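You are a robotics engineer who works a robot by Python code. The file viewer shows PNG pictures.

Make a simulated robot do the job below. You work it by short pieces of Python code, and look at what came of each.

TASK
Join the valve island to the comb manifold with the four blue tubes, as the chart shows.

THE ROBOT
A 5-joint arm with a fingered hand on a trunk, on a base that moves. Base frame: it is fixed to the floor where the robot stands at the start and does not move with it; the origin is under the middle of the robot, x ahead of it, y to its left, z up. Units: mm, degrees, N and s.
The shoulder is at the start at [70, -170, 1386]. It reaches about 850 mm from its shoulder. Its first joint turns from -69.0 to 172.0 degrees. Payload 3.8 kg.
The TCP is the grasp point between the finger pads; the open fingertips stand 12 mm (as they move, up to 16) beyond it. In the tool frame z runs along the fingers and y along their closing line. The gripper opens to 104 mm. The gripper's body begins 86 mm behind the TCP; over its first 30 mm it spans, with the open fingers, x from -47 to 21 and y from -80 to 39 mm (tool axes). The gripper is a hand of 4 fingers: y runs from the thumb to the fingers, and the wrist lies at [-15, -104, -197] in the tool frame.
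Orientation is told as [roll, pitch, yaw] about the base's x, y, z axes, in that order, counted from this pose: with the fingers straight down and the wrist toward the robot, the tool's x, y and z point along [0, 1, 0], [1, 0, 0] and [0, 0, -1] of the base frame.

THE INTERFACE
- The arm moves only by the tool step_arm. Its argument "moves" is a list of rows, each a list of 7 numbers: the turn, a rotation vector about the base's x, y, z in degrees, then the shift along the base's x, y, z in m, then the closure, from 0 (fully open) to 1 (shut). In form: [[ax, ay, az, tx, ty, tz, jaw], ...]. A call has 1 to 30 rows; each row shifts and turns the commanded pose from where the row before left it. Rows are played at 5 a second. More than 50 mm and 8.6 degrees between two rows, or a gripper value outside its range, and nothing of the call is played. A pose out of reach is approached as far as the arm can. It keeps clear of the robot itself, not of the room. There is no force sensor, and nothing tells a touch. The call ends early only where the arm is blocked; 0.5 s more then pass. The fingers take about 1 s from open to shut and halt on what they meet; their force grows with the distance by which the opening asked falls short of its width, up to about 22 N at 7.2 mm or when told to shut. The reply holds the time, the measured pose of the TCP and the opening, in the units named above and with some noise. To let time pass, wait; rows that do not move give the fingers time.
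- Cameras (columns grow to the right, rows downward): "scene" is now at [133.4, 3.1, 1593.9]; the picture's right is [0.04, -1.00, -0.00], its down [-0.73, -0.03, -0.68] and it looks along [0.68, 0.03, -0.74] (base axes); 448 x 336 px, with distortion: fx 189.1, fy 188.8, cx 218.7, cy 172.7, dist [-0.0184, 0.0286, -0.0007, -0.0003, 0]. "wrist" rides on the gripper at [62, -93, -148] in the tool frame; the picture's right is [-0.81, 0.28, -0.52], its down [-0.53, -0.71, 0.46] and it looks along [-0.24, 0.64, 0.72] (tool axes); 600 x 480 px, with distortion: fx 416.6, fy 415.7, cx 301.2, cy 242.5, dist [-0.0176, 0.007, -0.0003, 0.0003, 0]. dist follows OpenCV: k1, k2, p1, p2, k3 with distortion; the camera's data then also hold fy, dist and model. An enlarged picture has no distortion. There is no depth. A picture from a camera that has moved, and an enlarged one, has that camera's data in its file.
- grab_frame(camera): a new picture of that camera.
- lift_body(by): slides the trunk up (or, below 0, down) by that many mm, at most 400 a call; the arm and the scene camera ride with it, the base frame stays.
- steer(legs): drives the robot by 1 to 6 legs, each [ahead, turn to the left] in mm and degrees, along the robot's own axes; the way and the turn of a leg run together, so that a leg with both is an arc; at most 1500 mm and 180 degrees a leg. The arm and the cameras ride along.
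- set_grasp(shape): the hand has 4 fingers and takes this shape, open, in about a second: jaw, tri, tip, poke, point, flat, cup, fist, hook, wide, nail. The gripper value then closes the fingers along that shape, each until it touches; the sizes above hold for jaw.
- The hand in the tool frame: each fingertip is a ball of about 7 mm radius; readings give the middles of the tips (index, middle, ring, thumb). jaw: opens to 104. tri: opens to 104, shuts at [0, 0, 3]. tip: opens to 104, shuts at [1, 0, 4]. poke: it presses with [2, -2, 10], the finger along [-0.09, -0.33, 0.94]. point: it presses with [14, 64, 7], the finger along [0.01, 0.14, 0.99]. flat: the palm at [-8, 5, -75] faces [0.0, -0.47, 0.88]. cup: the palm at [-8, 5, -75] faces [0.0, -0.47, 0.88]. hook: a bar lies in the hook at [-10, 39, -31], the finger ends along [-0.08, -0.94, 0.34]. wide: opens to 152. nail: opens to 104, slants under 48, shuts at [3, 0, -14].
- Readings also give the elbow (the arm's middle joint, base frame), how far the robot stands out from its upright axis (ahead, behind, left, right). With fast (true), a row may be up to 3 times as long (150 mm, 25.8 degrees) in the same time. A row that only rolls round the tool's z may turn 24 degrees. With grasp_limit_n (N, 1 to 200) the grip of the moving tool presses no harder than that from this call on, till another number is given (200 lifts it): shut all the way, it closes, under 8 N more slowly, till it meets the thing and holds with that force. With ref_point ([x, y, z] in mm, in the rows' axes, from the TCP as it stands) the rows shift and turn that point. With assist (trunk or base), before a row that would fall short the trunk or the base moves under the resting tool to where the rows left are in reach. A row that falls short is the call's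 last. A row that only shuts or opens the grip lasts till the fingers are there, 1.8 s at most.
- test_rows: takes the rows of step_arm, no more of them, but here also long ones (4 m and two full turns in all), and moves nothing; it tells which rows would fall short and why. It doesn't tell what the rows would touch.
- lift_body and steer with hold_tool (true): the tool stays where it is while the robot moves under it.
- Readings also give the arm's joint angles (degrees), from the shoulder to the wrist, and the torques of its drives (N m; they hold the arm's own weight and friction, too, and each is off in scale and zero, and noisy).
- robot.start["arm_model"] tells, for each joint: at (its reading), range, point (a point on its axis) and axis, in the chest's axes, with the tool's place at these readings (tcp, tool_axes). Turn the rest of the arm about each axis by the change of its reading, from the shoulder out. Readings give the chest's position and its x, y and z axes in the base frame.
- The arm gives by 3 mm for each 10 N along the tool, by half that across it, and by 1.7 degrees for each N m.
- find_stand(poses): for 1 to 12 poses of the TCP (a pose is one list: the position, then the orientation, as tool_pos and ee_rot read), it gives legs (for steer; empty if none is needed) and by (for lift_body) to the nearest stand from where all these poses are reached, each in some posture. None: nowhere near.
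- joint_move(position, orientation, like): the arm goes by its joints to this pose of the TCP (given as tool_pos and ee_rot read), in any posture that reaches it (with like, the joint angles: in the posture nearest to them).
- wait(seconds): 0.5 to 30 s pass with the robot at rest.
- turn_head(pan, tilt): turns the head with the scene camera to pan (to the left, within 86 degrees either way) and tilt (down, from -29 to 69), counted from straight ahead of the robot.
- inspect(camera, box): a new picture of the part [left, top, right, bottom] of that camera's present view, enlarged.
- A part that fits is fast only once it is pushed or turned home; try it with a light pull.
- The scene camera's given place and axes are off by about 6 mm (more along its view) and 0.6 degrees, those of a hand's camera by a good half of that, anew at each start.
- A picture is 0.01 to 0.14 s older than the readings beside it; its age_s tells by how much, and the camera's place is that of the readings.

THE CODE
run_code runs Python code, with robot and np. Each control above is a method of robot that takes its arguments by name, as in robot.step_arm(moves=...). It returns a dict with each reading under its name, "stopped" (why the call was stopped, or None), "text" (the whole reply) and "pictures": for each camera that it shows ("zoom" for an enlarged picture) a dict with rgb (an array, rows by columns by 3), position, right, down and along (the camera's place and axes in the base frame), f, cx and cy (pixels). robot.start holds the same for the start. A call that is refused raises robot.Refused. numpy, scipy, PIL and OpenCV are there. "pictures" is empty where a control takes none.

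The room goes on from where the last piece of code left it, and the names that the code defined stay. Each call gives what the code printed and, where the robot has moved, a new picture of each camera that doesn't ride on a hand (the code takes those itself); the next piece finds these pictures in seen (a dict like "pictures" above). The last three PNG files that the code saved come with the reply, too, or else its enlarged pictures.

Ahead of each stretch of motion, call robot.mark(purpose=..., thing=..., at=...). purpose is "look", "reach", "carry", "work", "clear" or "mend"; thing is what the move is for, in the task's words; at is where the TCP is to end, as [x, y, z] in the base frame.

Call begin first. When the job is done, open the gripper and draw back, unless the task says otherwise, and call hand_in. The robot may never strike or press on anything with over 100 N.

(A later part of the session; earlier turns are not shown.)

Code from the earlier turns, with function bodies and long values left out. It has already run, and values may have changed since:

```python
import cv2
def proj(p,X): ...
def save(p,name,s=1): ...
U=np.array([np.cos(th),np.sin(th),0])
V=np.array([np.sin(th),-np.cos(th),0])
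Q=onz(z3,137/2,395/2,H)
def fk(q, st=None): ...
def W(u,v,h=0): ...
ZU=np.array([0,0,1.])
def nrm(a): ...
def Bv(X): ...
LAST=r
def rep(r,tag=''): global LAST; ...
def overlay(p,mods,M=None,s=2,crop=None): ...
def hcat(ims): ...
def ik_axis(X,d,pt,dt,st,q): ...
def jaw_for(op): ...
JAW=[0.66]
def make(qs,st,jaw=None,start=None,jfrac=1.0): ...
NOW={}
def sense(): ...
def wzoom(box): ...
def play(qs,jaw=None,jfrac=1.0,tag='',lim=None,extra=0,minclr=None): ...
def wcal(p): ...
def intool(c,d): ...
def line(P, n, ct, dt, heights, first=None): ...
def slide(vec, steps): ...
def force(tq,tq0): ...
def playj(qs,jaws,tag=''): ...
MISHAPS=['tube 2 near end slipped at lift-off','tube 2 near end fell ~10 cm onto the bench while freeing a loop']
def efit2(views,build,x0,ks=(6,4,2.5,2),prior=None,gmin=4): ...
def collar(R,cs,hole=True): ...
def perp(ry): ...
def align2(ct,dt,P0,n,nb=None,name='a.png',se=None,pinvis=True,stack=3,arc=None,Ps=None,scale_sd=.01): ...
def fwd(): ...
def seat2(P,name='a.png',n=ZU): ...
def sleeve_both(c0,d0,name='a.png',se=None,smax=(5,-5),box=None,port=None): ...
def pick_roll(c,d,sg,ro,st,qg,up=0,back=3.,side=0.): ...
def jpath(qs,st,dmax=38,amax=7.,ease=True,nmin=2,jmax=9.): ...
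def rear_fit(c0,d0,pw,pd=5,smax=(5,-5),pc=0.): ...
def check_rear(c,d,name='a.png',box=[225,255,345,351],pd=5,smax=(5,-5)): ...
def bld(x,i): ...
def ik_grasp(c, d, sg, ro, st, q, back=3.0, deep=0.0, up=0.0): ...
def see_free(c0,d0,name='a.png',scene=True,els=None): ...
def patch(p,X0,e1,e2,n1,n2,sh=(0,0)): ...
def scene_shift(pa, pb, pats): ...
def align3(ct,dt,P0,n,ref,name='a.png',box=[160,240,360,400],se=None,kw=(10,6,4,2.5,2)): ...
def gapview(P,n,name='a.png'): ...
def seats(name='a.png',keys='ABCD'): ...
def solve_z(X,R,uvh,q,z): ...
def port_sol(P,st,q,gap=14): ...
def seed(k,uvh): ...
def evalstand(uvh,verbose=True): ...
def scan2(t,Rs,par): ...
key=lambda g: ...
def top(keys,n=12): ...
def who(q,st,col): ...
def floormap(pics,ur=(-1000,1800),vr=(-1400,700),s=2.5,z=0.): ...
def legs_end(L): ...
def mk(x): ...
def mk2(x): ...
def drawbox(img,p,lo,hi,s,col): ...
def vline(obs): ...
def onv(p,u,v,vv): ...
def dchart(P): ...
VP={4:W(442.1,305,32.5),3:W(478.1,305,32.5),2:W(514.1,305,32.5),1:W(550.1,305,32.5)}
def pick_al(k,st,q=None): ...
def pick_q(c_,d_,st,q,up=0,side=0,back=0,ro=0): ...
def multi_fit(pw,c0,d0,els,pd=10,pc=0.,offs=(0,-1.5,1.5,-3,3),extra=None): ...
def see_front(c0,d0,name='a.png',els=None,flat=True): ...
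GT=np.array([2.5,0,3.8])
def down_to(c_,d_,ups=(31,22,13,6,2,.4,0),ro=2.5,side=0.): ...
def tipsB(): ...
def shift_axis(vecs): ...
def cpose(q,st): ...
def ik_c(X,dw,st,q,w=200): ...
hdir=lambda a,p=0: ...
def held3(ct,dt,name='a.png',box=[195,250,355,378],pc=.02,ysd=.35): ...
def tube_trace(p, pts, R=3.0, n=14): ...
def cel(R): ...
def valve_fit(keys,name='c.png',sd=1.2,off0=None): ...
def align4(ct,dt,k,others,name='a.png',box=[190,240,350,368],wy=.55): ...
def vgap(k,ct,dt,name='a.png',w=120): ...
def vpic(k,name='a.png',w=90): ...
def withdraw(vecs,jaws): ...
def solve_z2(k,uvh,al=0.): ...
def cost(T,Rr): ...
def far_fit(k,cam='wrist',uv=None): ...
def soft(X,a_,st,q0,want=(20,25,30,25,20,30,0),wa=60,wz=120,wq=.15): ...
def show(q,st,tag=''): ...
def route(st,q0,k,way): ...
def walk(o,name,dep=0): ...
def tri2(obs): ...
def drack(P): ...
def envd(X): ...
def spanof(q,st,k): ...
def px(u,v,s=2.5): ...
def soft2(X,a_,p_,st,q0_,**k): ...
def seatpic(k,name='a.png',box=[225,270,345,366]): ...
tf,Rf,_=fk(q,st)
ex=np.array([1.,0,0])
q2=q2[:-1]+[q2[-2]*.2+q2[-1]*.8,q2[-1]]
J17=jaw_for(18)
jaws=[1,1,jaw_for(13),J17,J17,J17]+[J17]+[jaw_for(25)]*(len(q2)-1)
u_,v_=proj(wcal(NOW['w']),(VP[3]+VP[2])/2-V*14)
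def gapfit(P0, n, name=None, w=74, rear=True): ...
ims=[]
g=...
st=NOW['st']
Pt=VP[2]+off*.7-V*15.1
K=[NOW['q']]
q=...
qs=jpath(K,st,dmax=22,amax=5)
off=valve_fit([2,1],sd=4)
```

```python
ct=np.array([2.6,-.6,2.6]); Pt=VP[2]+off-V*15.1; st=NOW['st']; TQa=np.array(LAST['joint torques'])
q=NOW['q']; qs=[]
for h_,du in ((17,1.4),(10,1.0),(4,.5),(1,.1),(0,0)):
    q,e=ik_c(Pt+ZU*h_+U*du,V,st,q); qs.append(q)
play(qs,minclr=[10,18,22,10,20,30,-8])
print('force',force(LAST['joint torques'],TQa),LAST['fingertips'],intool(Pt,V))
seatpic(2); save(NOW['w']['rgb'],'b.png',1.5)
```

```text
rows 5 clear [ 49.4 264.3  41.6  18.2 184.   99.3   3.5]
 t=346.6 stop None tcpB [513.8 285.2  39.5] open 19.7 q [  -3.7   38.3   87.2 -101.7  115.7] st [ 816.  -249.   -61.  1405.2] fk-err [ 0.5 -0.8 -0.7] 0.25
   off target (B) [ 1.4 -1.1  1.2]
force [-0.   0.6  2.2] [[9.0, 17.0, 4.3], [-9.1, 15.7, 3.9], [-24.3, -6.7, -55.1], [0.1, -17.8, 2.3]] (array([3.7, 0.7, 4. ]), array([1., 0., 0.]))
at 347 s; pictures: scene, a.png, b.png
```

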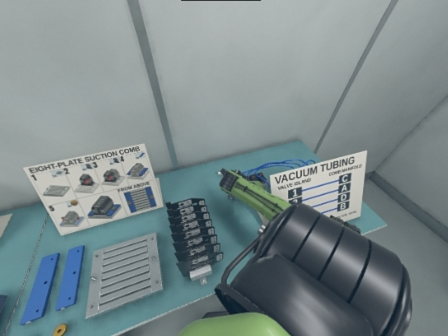

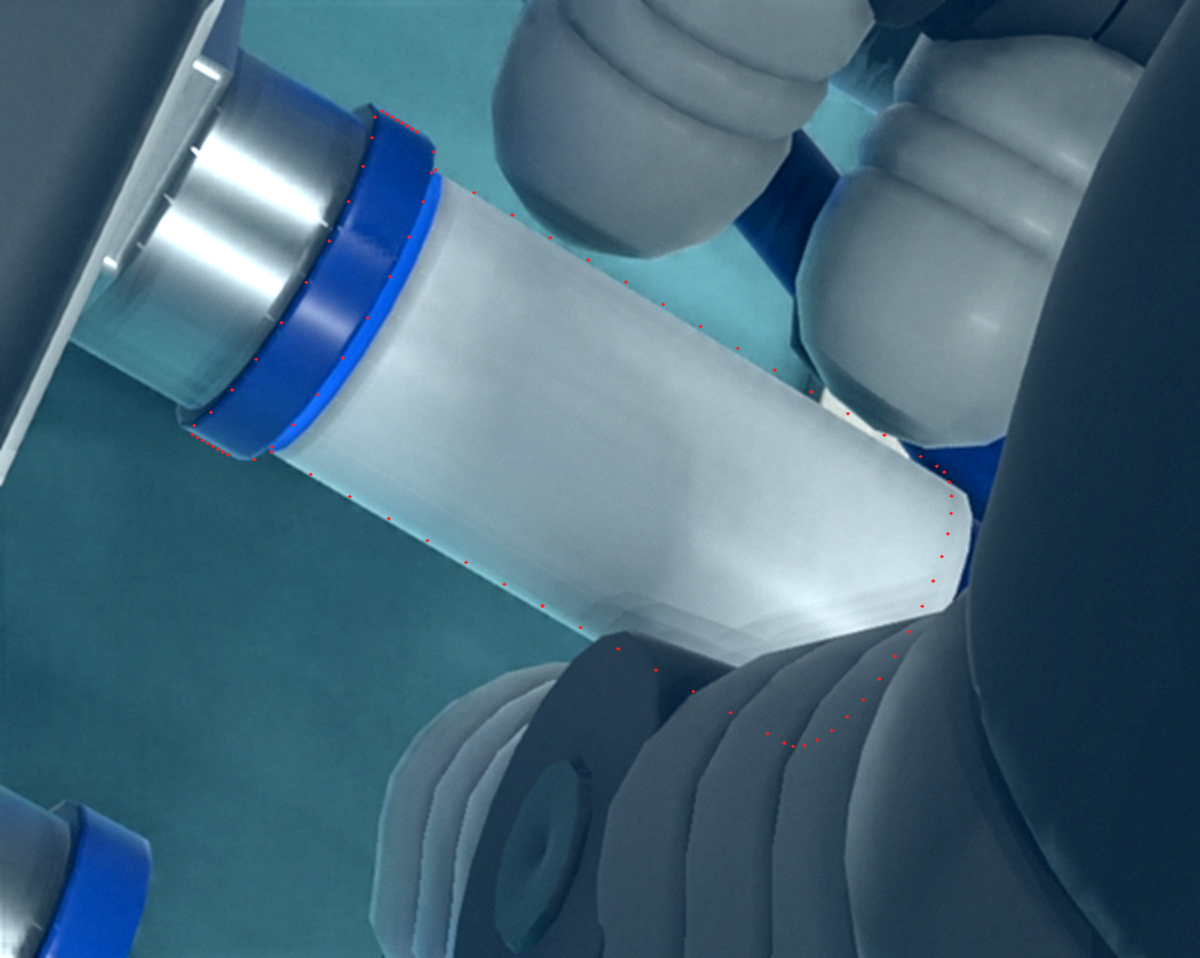

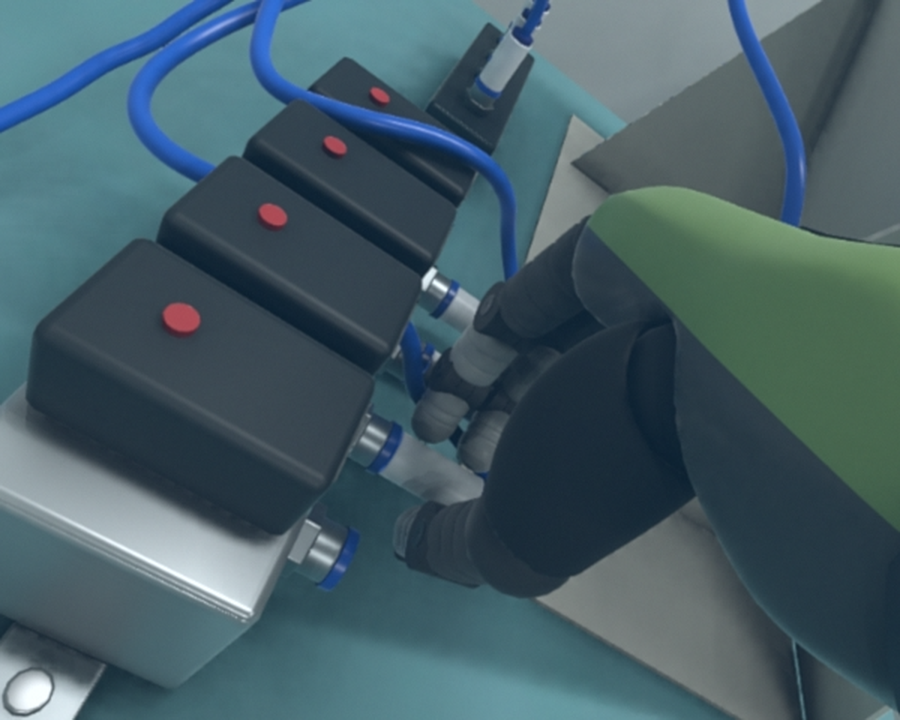

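```python
qs=slide(V*1.0-U*1.1-ZU*1.3,[1]); st=NOW['st']
rows=make(qs,st,None,fk(NOW['q'],st)[:2])+[[0,0,0,0,0,0,JAW[0]],[0,0,0,0,0,0,1.0]]
r=robot.step_arm(moves=rows,grasp_limit_n=200); JAW[0]=1.0; rep(r); sense()
print('force',force(LAST['joint torques'],TQa),LAST['fingertips'],intool(Pt,V))
seatpic(2)
```

```text
t=348.4 stop None tcpB [511.2 286.3  36. ] open 5.4 q [  -3.5   38.2   86.5 -101.4  115.6] st [ 814.6 -248.8  -61.  1405.9] fk-err [-0.2 -0.2  1.3] 0.13
force [ 0.3 -1.   0.6] [[9.0, 9.4, 3.6], [-10.5, 10.4, 4.2], [-26.2, -6.8, -60.1], [-0.6, -12.5, 3.5]] (array([ 3. , -1.1,  1.2]), array([ 1., -0.,  0.]))
at 348 s; pictures: scene, a.png
```

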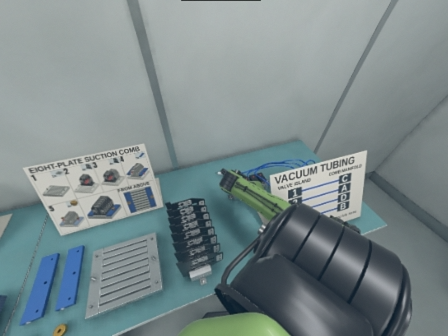

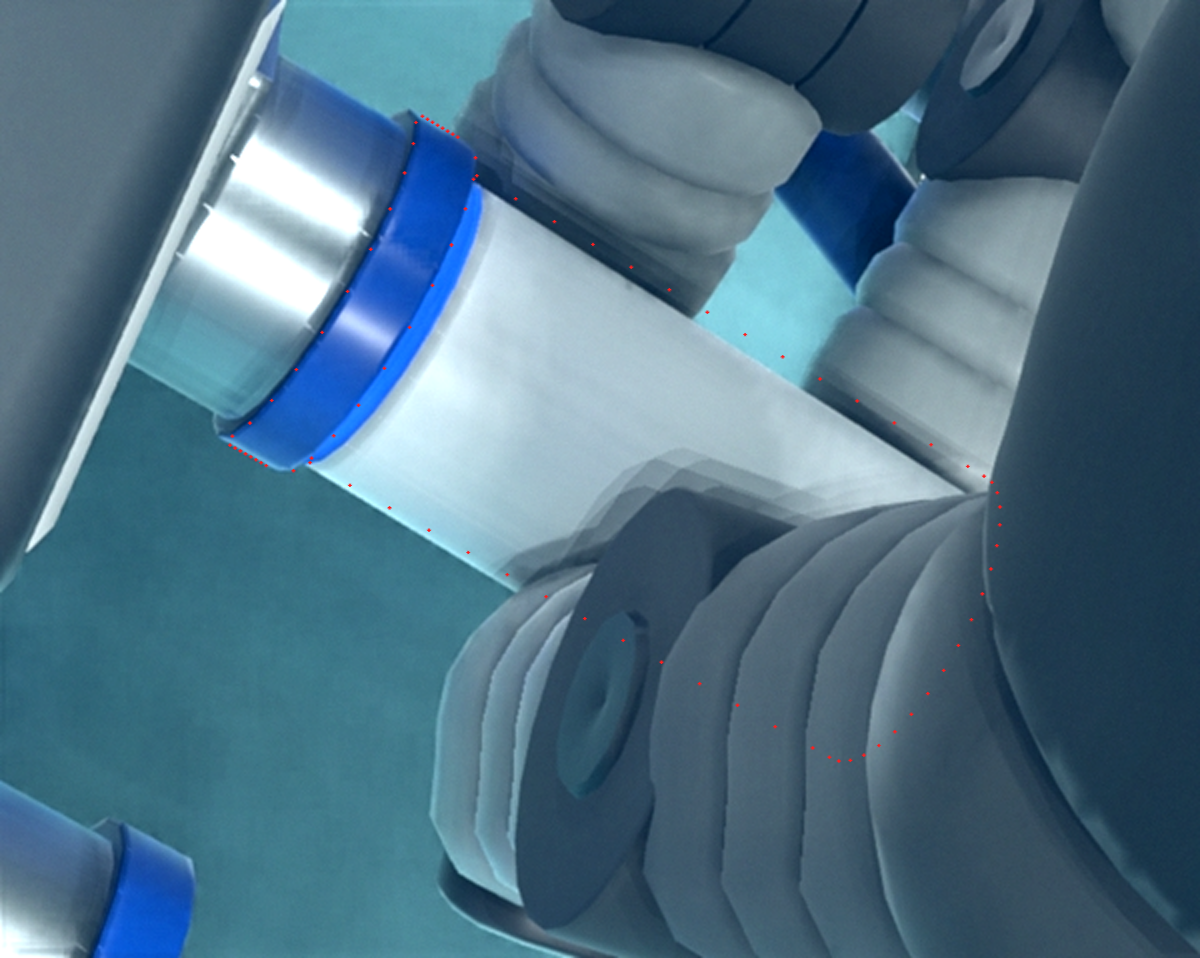

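```python
TQ0=np.array(LAST['joint torques']); ct,dt=intool(Pt,V)
play(slide(-V*8.0,[.25,.55,.85,1]),lim=200,minclr=[10,18,18,8,20,30,-8])
print('force',force(LAST['joint torques'],TQ0),LAST['fingertips'])
seatpic(2)
```

```text
rows 4 clear [ 48.1 266.8  41.2  20.3 183.2  97.9   2.2]
 t=349.4 stop None tcpB [512.5 285.   36.8] open 5.0 q [  -4.5   38.4   87.9 -101.6  116.2] st [ 815.1 -246.   -61.  1406. ] fk-err [ 0.4 -1.1  2.1] 0.10
   off target (B) [1.2 7.  1.1]
force [-0.9  8.9 -0.8] [[9.9, 10.4, 4.4], [-11.4, 8.6, 3.7], [-25.6, -4.4, -64.9], [1.1, -13.3, 3.1]]
at 349 s; pictures: scene, a.png
```

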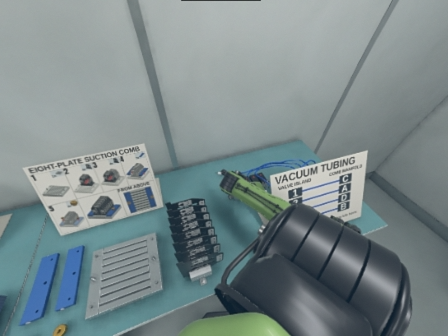

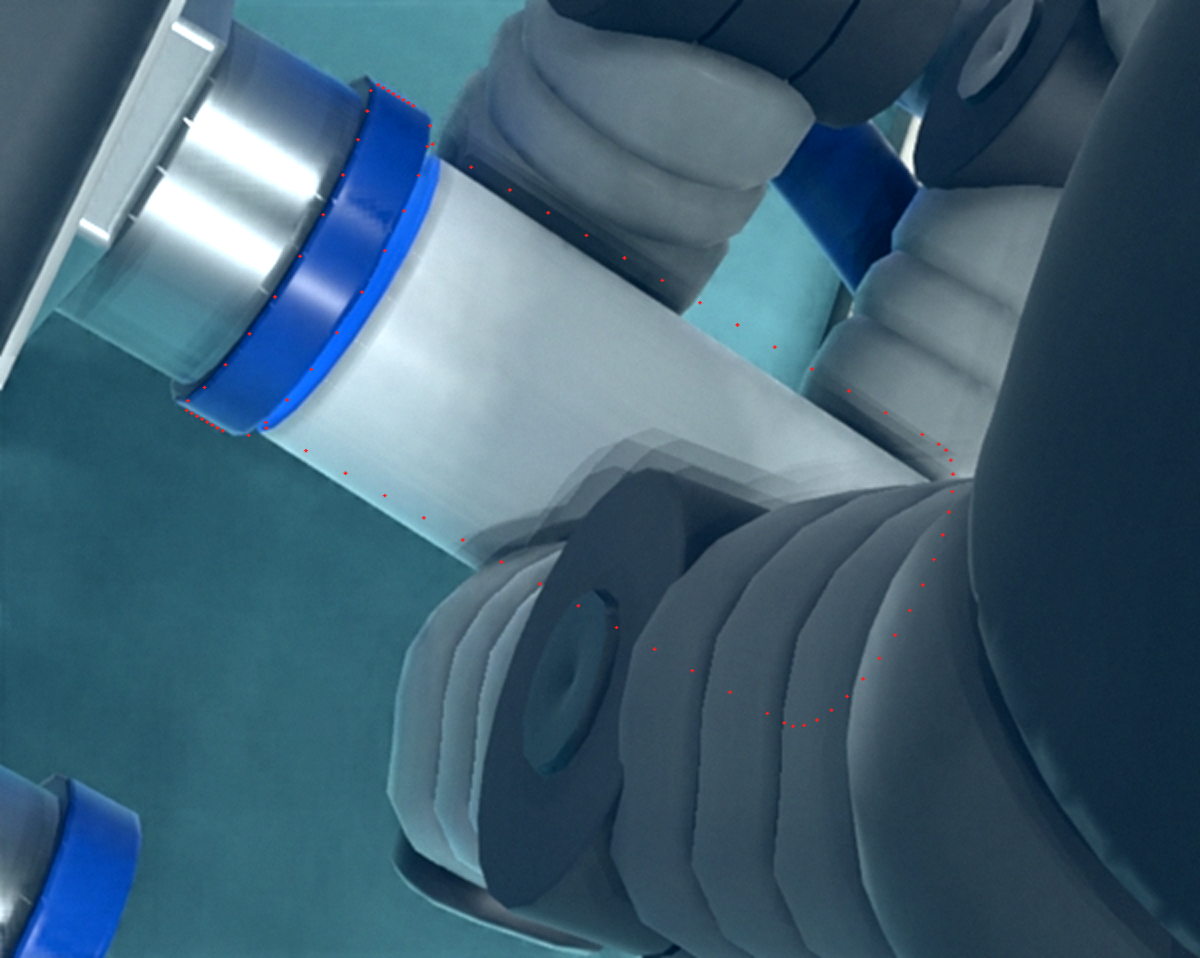

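```python
play(slide(-V*3.2-U*.8,[.5,1]),lim=200,minclr=[10,18,18,8,20,30,-8])
print('force',force(LAST['joint torques'],TQ0),LAST['fingertips'])
seatpic(2)
```

```text
rows 2 clear [ 49.3 269.   41.7  21.7 184.2  98.4   3.6]
 t=350.3 stop None tcpB [510.4 280.9  36.4] open 4.9 q [  -5.5   38.5   88.9 -101.7  116.5] st [ 815.3 -246.   -61.  1406. ] fk-err [1.6 0.3 2.1] 0.18
   off target (B) [-0.2 -2.5 -0.3]
force [ 0.5  6.2 -1.3] [[9.9, 10.4, 4.4], [-11.4, 8.6, 3.7], [-25.6, -4.4, -64.9], [1.1, -13.3, 3.1]]
at 350 s; pictures: scene, a.png
```

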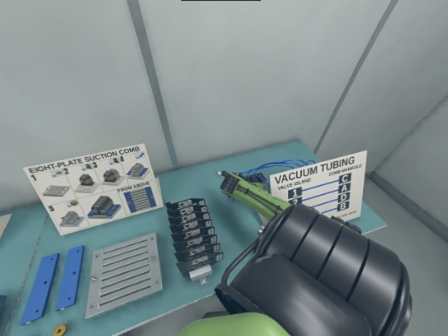

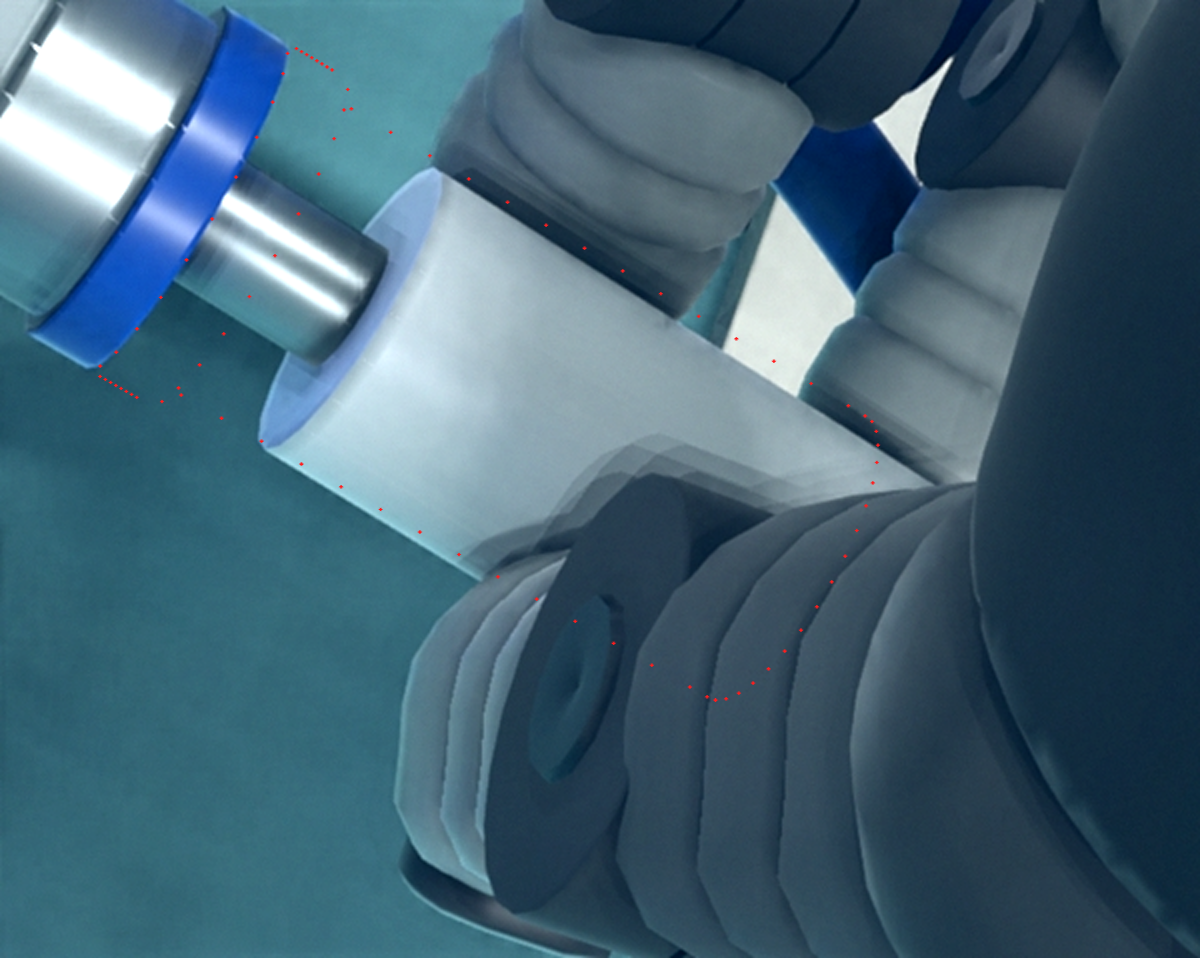

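```python
MISHAPS.append('port 2 coupling stood 1 mm proud after the light pull; a harder test pull (~11 N) freed it; drawn clear and pressed home again')
play(slide(-V*6.0,[.3,.7,1]),lim=200,minclr=[10,18,18,8,20,30,-8])
print('force',force(LAST['joint torques'],TQ0),LAST['fingertips'])
a,b=held3(np.array([3.3,-1.2,1.8]),nrm(np.array([1,0.02,.02])),name='b.png')
A_=align4(a,b,2,[1],box=[205,245,335,349])
```

```text
rows 3 clear [ 48.9 275.5  42.3  27.5 184.7  97.2   4.1]
 t=351.4 stop None tcpB [511.3 270.4  35.6] open 4.7 q [  -6.8   38.5   90.1 -102.3  117.4] st [ 815.5 -249.6  -61.1 1405.1] fk-err [-0.8  0.7  0.9] 0.21
   off target (B) [-0.9 -3.5 -1. ]
force [ 0.2  1.9 -0.4] [[9.9, 10.4, 4.4], [-11.4, 8.6, 3.7], [-25.6, -4.4, -64.9], [1.1, -13.3, 3.1]]
sleeve in tool [ 3.7 -0.6  2.4] with tips [ 4.2 -1.4  1.1] [1.0, 0.027, -0.011] score 0.24 delta -2.4 tips [[9.9, 10.4, 4.4], [-11.4, 8.6, 3.7], [1.1, -13.3, 3.1]] mid y -1.9 opening 4.7
valve off [-0.85, -0.48, -0.64] R 7.99 slopes [0.0038, 0.0012] [0.47, 0.4]
held [ 3.7 -0.6  2.4] -> [ 4.  -1.1  1.6] [1.0, 0.027, -0.01] score 0.25 mid y -1.9
=> tip-port [-0.45, -1.91, 1.2] along ray -0.69 across -1.08 axis [-0.018, 0.999, 0.048] ray [-0.6, 0.0, -0.8]
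at 351 s; pictures: scene, b.png, c.png, a.png
```

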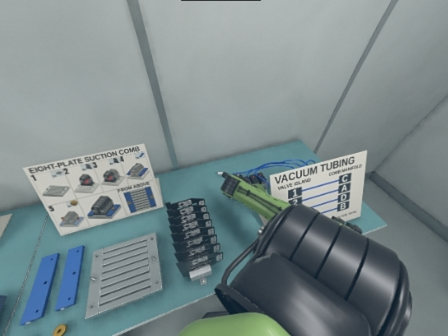

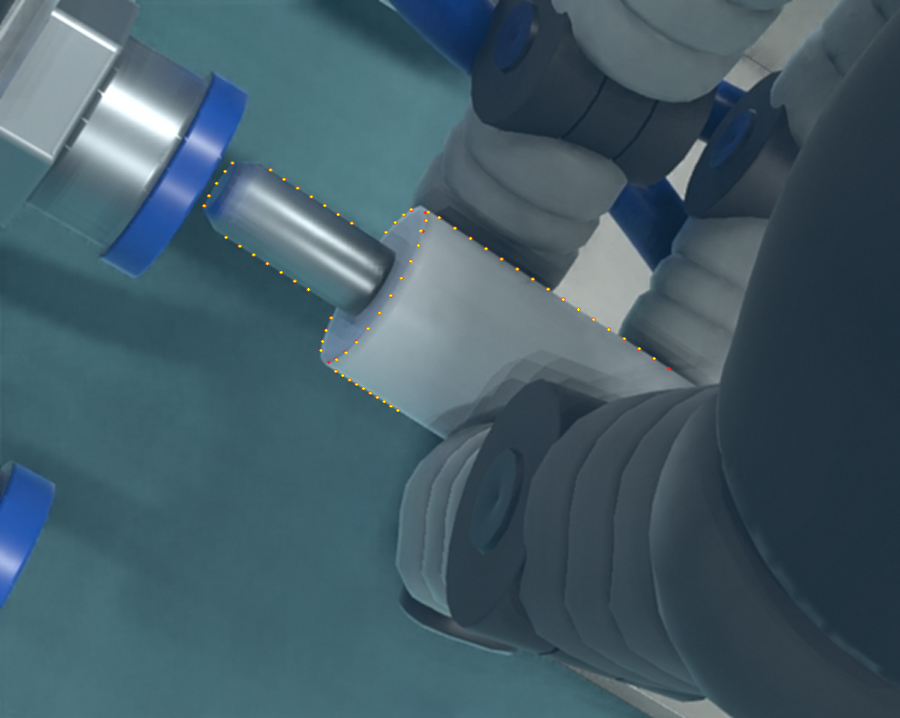

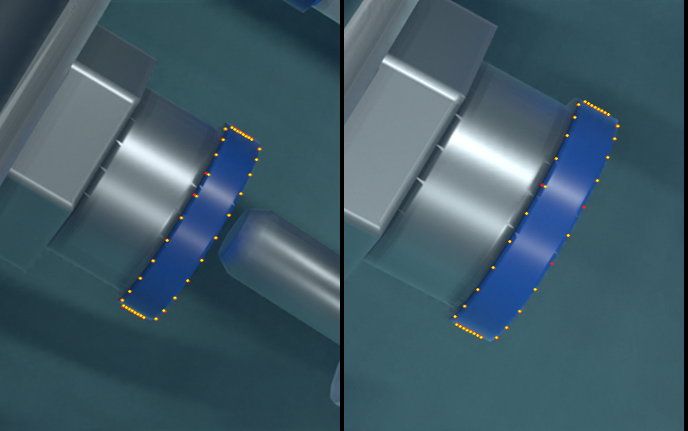

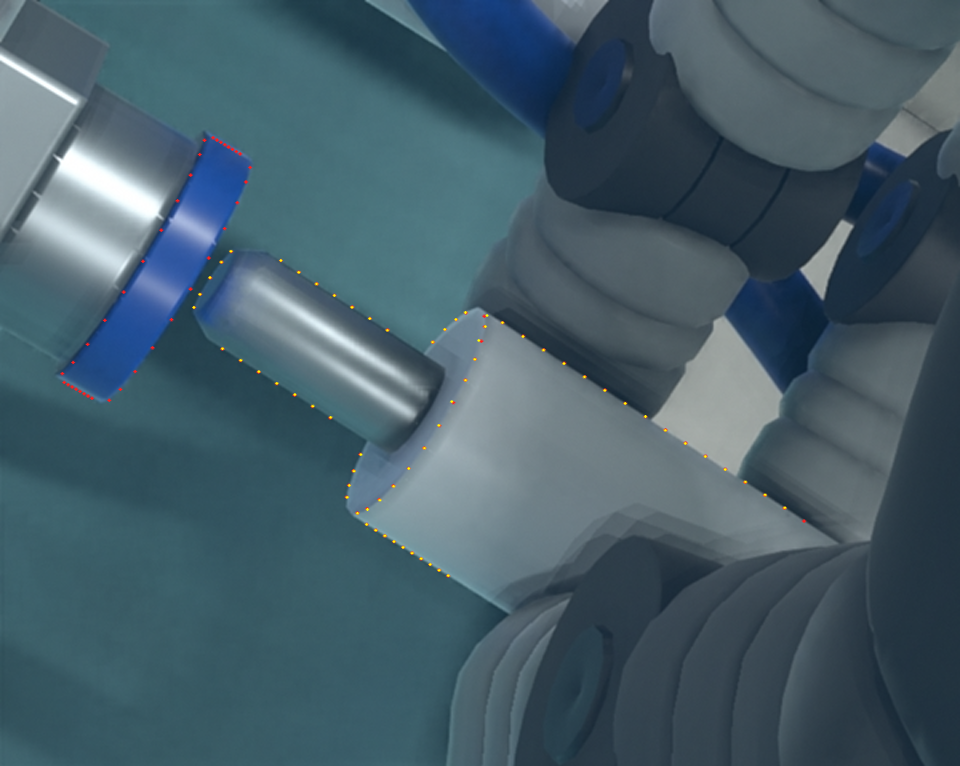

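```python
ct,dt=(A_['ct']+np.array([3.7,-.6,2.4]))/2,A_['dt']; Pj=A_['Pj']
robot.mark(purpose='work',thing="push A's tube coupling home in valve port 2",at=(VP[2]-V*17).tolist())
TQr=np.array(LAST['joint torques'])
play(line(Pj,-V,ct,dt,[1.8,1.2,-.5,-3,-5],first=2),lim=200,minclr=[10,18,18,15,20,30,-5])
print('force',force(LAST['joint torques'],TQ0),LAST['fingertips'])
a,b,g=vgap(2,ct,dt)
```

```text
rows 5 clear [ 48.6 270.2  42.4  25.6 184.   96.7   2.6]
 t=352.6 stop None tcpB [510.7 276.9  38. ] open 4.7 q [  -4.5   38.2   87.7 -103.   113.6] st [ 815.1 -247.9  -61.  1405.4] fk-err [-0.2  0.8 -1. ] 0.11
   off target (B) [-0.3 -1.1  0.7]
force [ 0.3 -0.7  0.2] [[9.9, 10.4, 4.4], [-11.4, 8.6, 3.7], [-25.6, -4.4, -64.9], [-0.1, -12.4, 2.9]]
gap 11.58 face off [-0.55, -11.58, -0.75] axis [0.008, 1.0, 0.017] held [ 3.4 -0.5  2.5] score 0.27 [0.39]
at 353 s; pictures: scene, a.png
```

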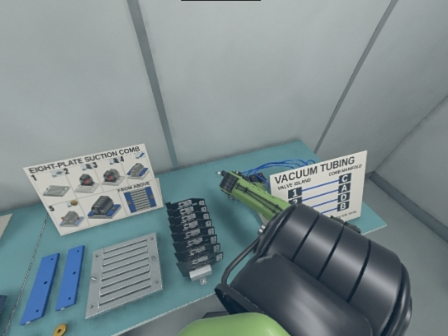

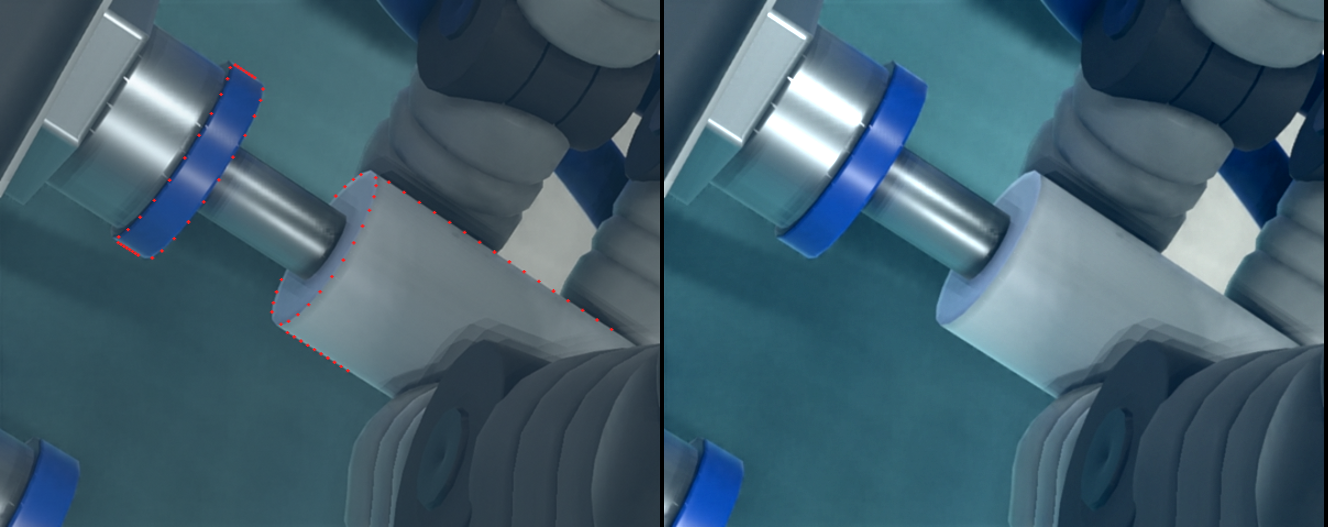

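```python
prof=[]
for dv,stp in ((6,[.3,.7,1]),(3,[.6,1]),(2.5,[.6,1])):
    r=play(slide(V*dv,stp),lim=200,minclr=[10,18,18,8,20,30,-8])
    F_=force(LAST['joint torques'],TQ0); print('force',F_,LAST['fingertips'])
    a,b,g=vgap(2,ct,dt,name='abc'[len(prof)%3]+'.png'); prof.append((round(g,2),F_.round(1).tolist()))
    if g<2.5 or F_[1]<-12: break
print(prof)
```

```text
rows 3 clear [ 49.4 265.2  41.6  20.8 183.4  98.2   3.2]
 t=353.5 stop None tcpB [510.3 281.1  37.3] open 4.9 q [  -3.1   38.1   86.1 -102.6  112.7] st [ 814.9 -248.5  -61.1 1405.4] fk-err [ 0.6 -0.8 -0.4] 0.17
   off target (B) [-0.7 -0.8 -0.1]
force [ 0.6 -3.9 -0.3] [[10.6, 8.6, 4.4], [-10.9, 9.4, 3.7], [-25.6, -4.4, -64.9], [-0.1, -12.4, 2.9]]
gap 6.61 face off [-0.72, -6.61, -0.72] axis [0.028, 0.999, 0.027] held [ 2.8 -0.6  2.4] score 0.20 [0.43]
rows 2 clear [ 49.1 262.   40.9  18.2 182.6  99.3   2.4]
 t=354.2 stop None tcpB [509.9 283.6  35.8] open 4.9 q [  -2.7   38.    85.5 -102.5  112.4] st [ 815.6 -249.8  -61.1 1405.2] fk-err [0.1 2.2 0.1] 0.19
   off target (B) [ 0.2 -2.  -1.2]
force [ 2.3 -7.  -0.4] [[9.4, 9.0, 4.1], [-10.9, 9.4, 3.7], [-25.6, -4.4, -64.9], [-1.1, -12.5, 2.8]]
gap 6.03 face off [-1.13, -6.03, -1.34] axis [0.03, 0.999, 0.032] held [ 2.5 -0.6  2.4] score 0.18 [0.44]
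rows 2 clear [ 47.7 260.8  41.   17.2 182.4  98.5   1.5]
 t=354.7 stop None tcpB [509.8 283.   37.2] open 4.9 q [  -2.3   38.    85.1 -102.6  112.2] st [ 815.1 -250.   -61.1 1405.2] fk-err [ 0.5  0.3 -0.8] 0.27
   off target (B) [-0.6 -1.8  1.3]
force [ 0.3 -8.4 -0.5] [[9.4, 9.0, 4.1], [-10.9, 9.4, 3.7], [-25.6, -4.4, -64.9], [-1.1, -12.5, 2.8]]
gap 5.19 face off [-1.01, -5.19, -0.91] axis [0.034, 0.999, 0.016] held [ 2.1 -0.6  2.4] score 0.19 [0.38]
[(np.float64(6.61), [0.6, -3.9, -0.3]), (np.float64(6.03), [2.3, -7.0, -0.4]), (np.float64(5.19), [0.3, -8.4, -0.5])]
at 355 s; pictures: scene, a.png, b.png, c.png
```

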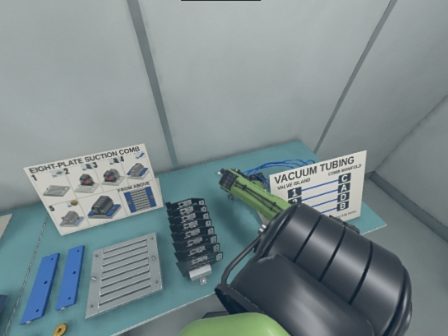

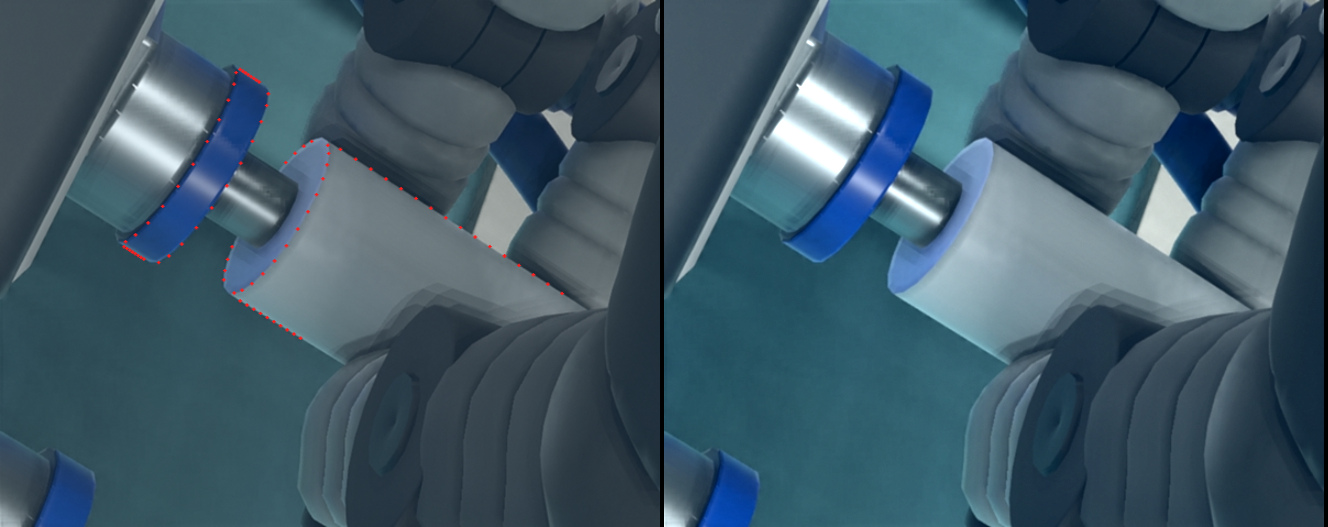

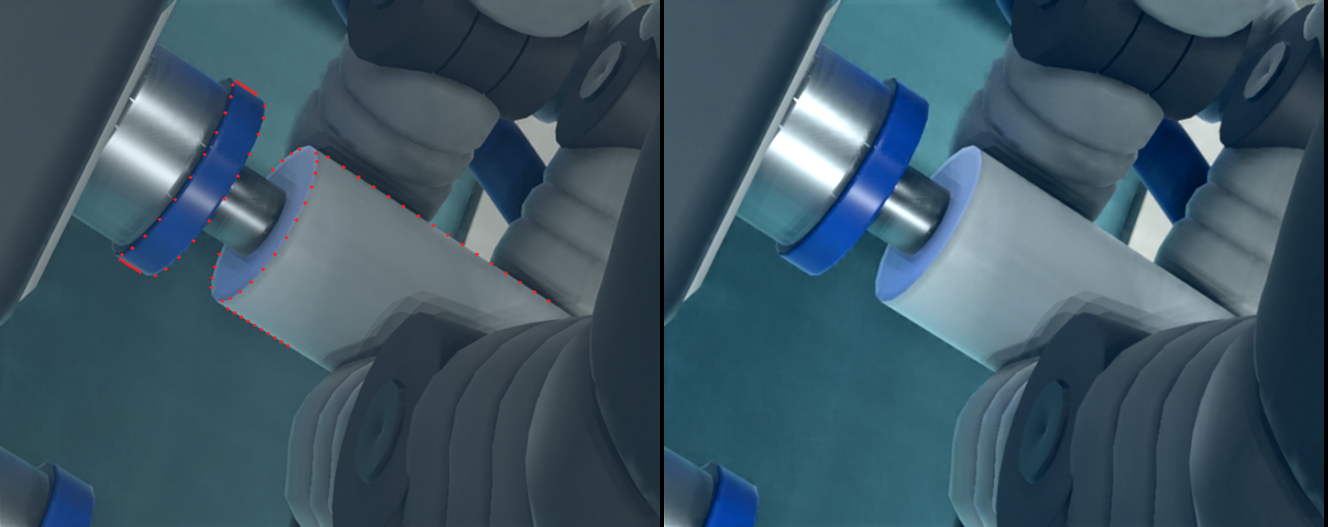

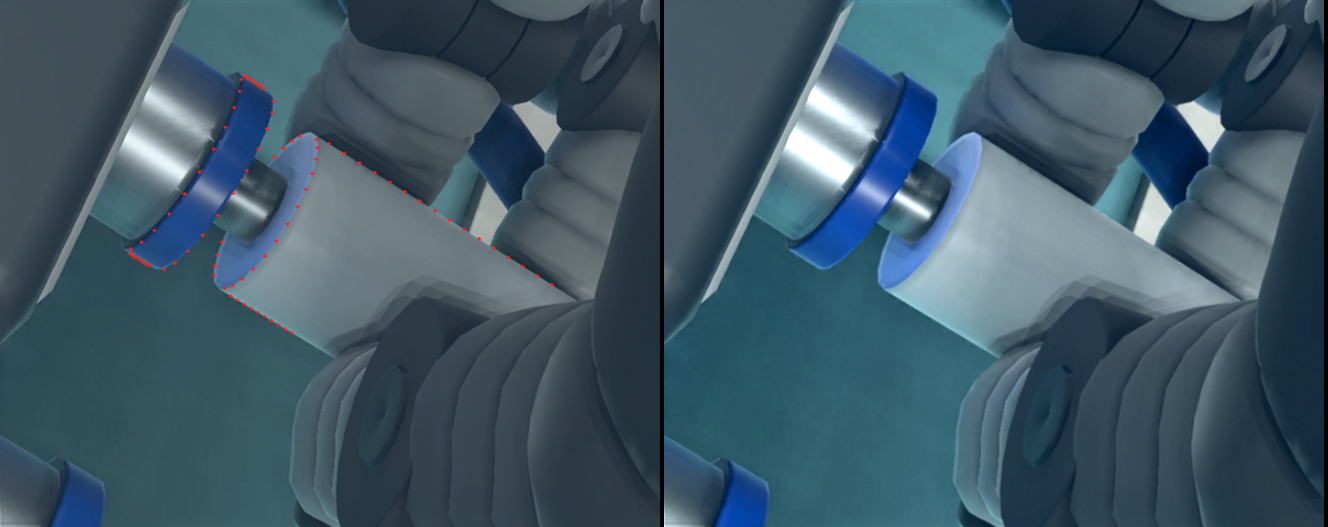

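```python
n0=len(prof)
for dv,stp in ((2.2,[.6,1]),(2.0,[.6,1]),(1.8,[.6,1])):
    r=play(slide(V*dv+U*.3,stp),lim=200,minclr=[10,18,18,8,20,30,-8])
    F_=force(LAST['joint torques'],TQ0); print('force',F_,LAST['fingertips'])
    a,b,g=vgap(2,ct-[1.5,0,0],dt,name='abc'[len(prof)%3]+'.png'); prof.append((round(g,2),F_.round(1).tolist()))
    if g<.6 or F_[1]<-14: break
print(prof)
```

```text
rows 2 clear [ 48.8 260.   40.8  16.8 182.6  99.4   2.4]
 t=355.3 stop None tcpB [510.6 285.1  36.7] open 4.8 q [  -2.    37.9   84.7 -102.3  112.3] st [ 815.3 -252.2  -61.1 1406.9] fk-err [-0.7  2.5  0.7] 0.12
   off target (B) [ 0.1 -1.6  0. ]
force [  0.9 -11.3   1.2] [[9.4, 9.0, 4.1], [-10.9, 9.4, 3.7], [-25.6, -4.4, -64.9], [-1.1, -12.5, 2.8]]
gap 4.63 face off [-0.72, -4.63, -0.68] axis [0.033, 0.999, 0.029] held [ 1.8 -0.6  2.4] score 0.21 [0.37]
rows 2 clear [ 48.9 259.5  41.7  16.5 182.6 100.1   2.5]
 t=355.8 stop None tcpB [510.2 285.5  36. ] open 4.8 q [  -1.8   37.9   84.3 -102.2  112.2] st [ 815.5 -252.7  -61.1 1406.9] fk-err [-1.   2.6  0.9] 0.17
   off target (B) [-0.5 -1.9 -0.6]
force [  1.  -13.4   1.5] [[9.4, 9.0, 4.1], [-12.0, 10.3, 3.8], [-25.6, -4.4, -64.9], [-2.4, -13.6, 2.7]]
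gap 4.50 face off [-1.12, -4.5, -1.22] axis [0.036, 0.999, 0.029] held [ 1.4 -0.6  2.3] score 0.21 [0.4]
rows 2 clear [ 48.3 259.5  41.7  16.4 182.2 100.    1.9]
 t=356.6 stop None tcpB [510.6 290.3  36.1] open 4.8 q [  -1.1   37.8   83.6 -102.   111.5] st [ 815.3 -251.7  -61.  1406.9] fk-err [-0.9  3.3  0.8] 0.11
   off target (B) [0.1 2.8 0.4]
force [ -0.4 -10.8   1.1] [[9.4, 9.0, 4.1], [-12.0, 10.3, 3.8], [-25.6, -4.4, -64.9], [-2.4, -13.6, 2.7]]
gap 0.74 face off [-0.73, -0.74, -1.04] axis [-0.004, 1.0, 0.006] held [ 1.1 -0.6  2. ] score 0.40 [0.23]
[(np.float64(6.61), [0.6, -3.9, -0.3]), (np.float64(6.03), [2.3, -7.0, -0.4]), (np.float64(5.19), [0.3, -8.4, -0.5]), (np.float64(4.63), [0.9, -11.3, 1.2]), (np.float64(4.5), [1.0, -13.4, 1.5]), (np.float64(0.74), [-0.4, -10.8, 1.1])]
at 357 s; pictures: scene, a.png, b.png, c.png
```

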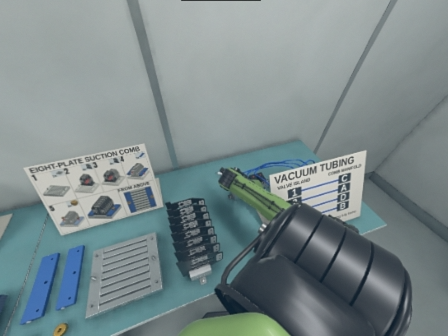

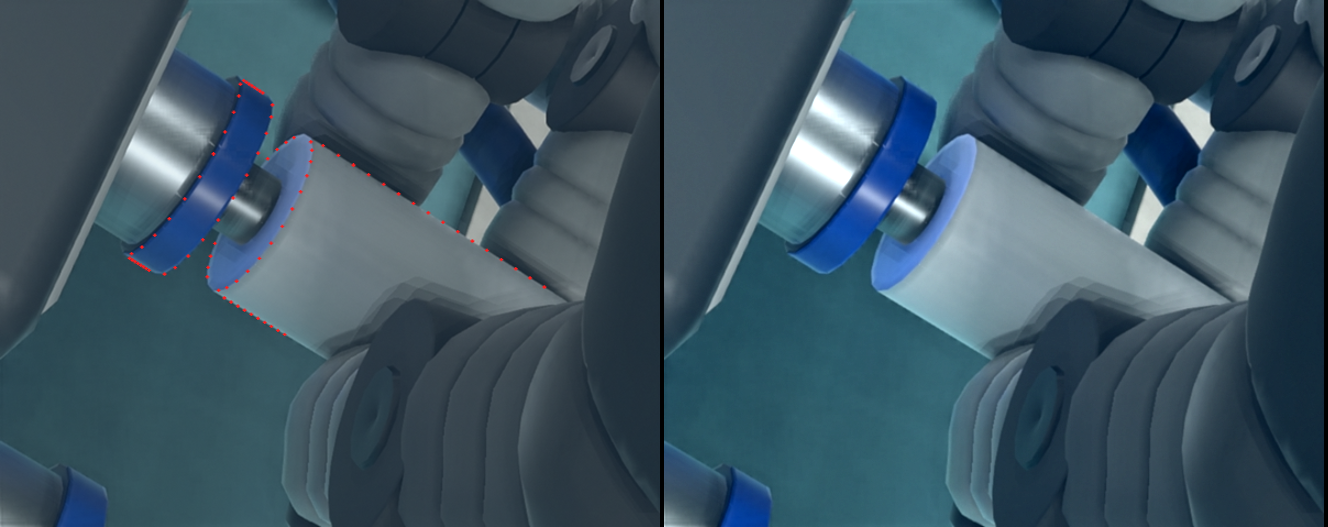

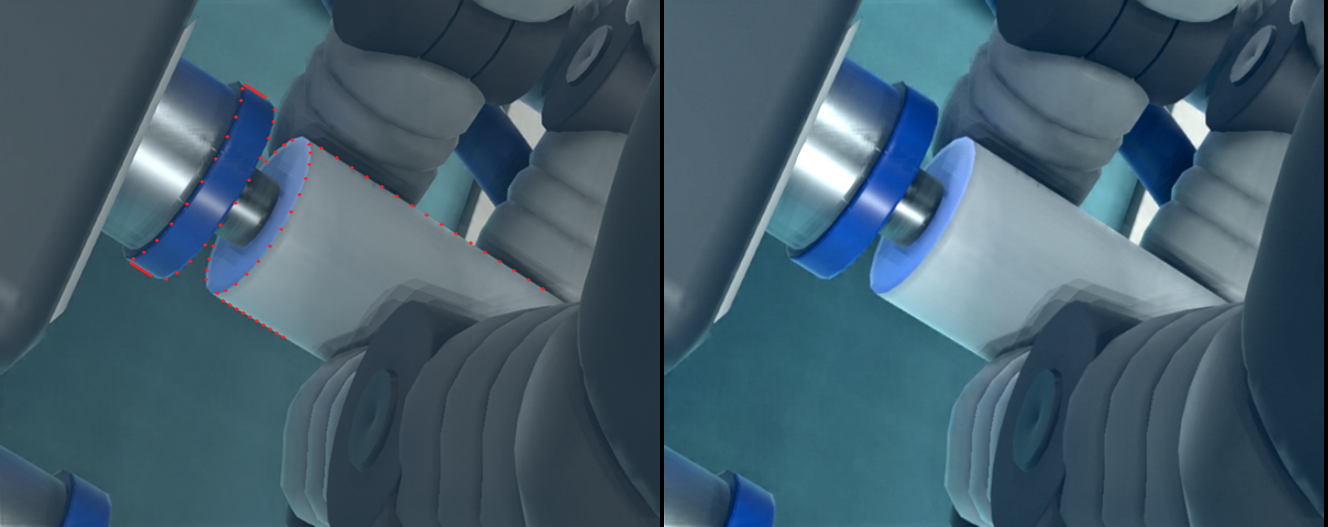

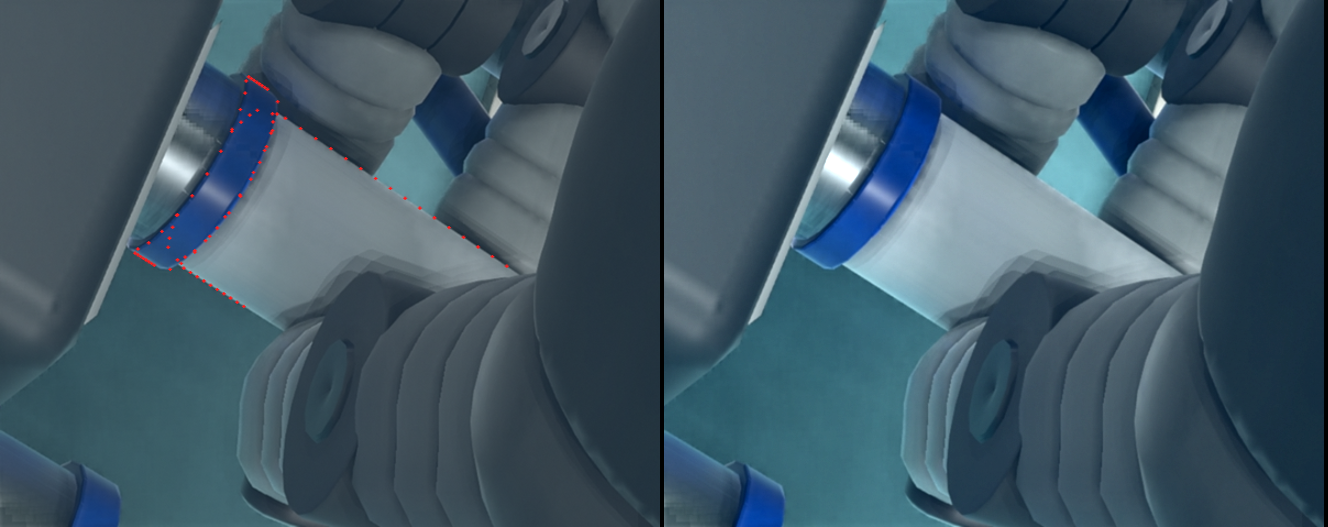

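```python
play(slide(V*2.0,[.6,1]),lim=200,minclr=[10,18,18,8,20,30,-8])
print('force',force(LAST['joint torques'],TQ0),LAST['fingertips'])
seatpic(2)
```

```text
rows 2 clear [ 48.6 254.4  39.8  11.8 182.  100.9   2.9]
 t=357.0 stop None tcpB [510.6 290.4  36.2] open 4.8 q [  -0.9   37.8   83.4 -101.9  111.4] st [ 815.5 -252.5  -61.  1406.9] fk-err [-0.4  3.2  0.9] 0.07
   off target (B) [ 0.2 -1.7  0. ]
force [ -0.3 -11.8   1.8] [[9.4, 9.0, 4.1], [-12.0, 10.3, 3.8], [-25.6, -4.4, -64.9], [-2.4, -13.6, 2.7]]
at 357 s; pictures: scene, a.png
```

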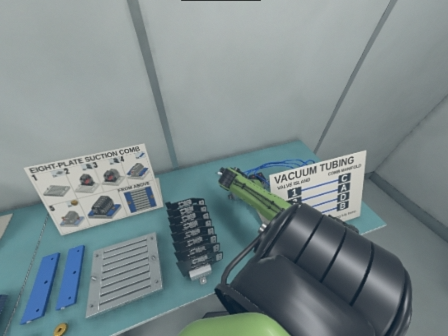

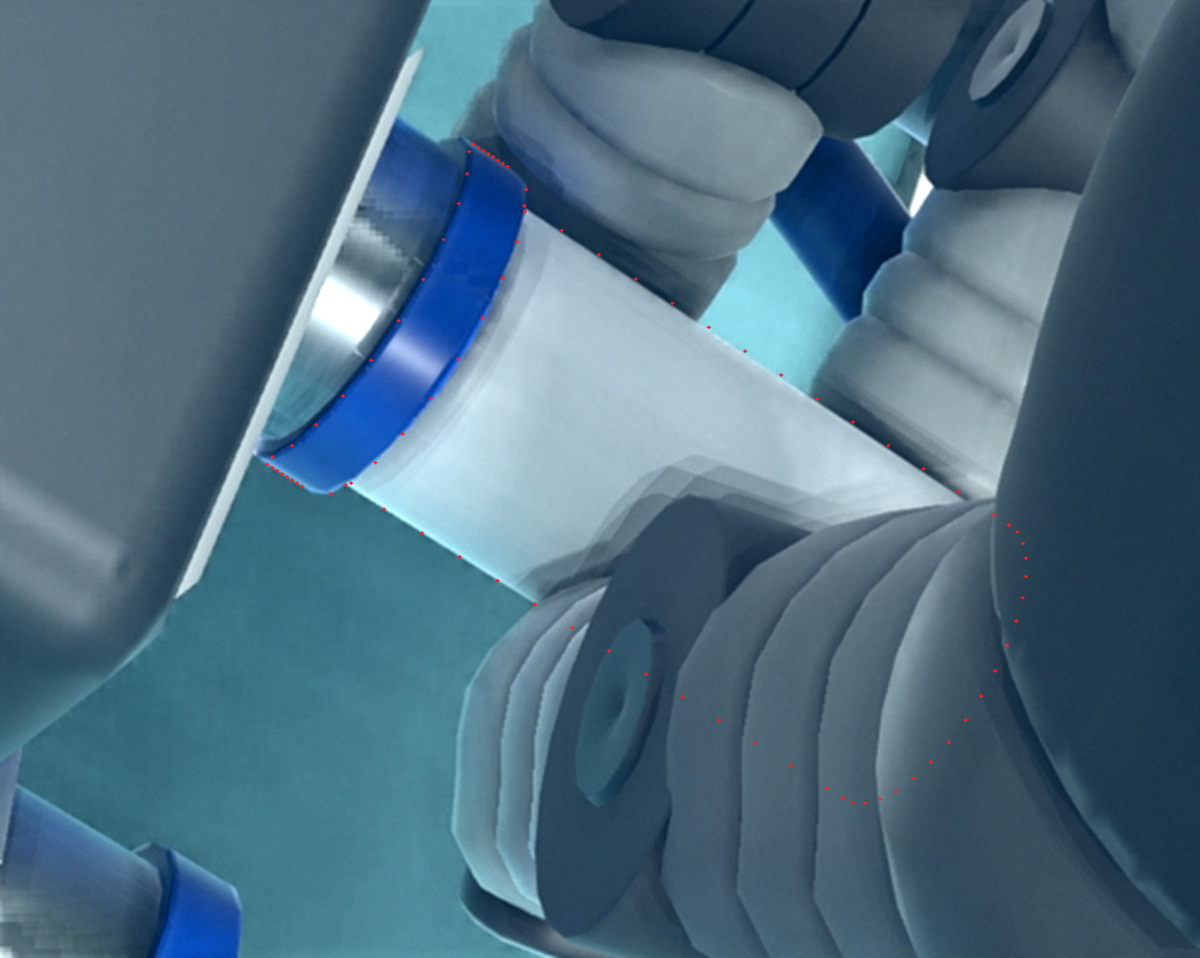

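```python
play(slide(-V*13.0,[.2,.45,.7,.9,1]),lim=200,minclr=[10,18,18,8,20,30,-8])
print('force',force(LAST['joint torques'],TQ0),LAST['fingertips'])
seatpic(2)
```

```text
rows 5 clear [ 48.8 258.9  41.5  16.  182.5  98.5   2.5]
 t=358.3 stop None tcpB [511.4 287.3  36.9] open 4.2 q [  -2.7   38.1   85.8 -102.3  112.8] st [ 815.3 -247.2  -61.  1406.2] fk-err [0.5 0.7 1.5] 0.06
   off target (B) [ 1.  10.6  0.4]
force [-1.   5.5 -1. ] [[9.3, 9.5, 3.9], [-11.3, 9.0, 3.4], [-25.6, -4.4, -64.9], [1.0, -13.3, 2.8]]
at 358 s; pictures: scene, a.png
```

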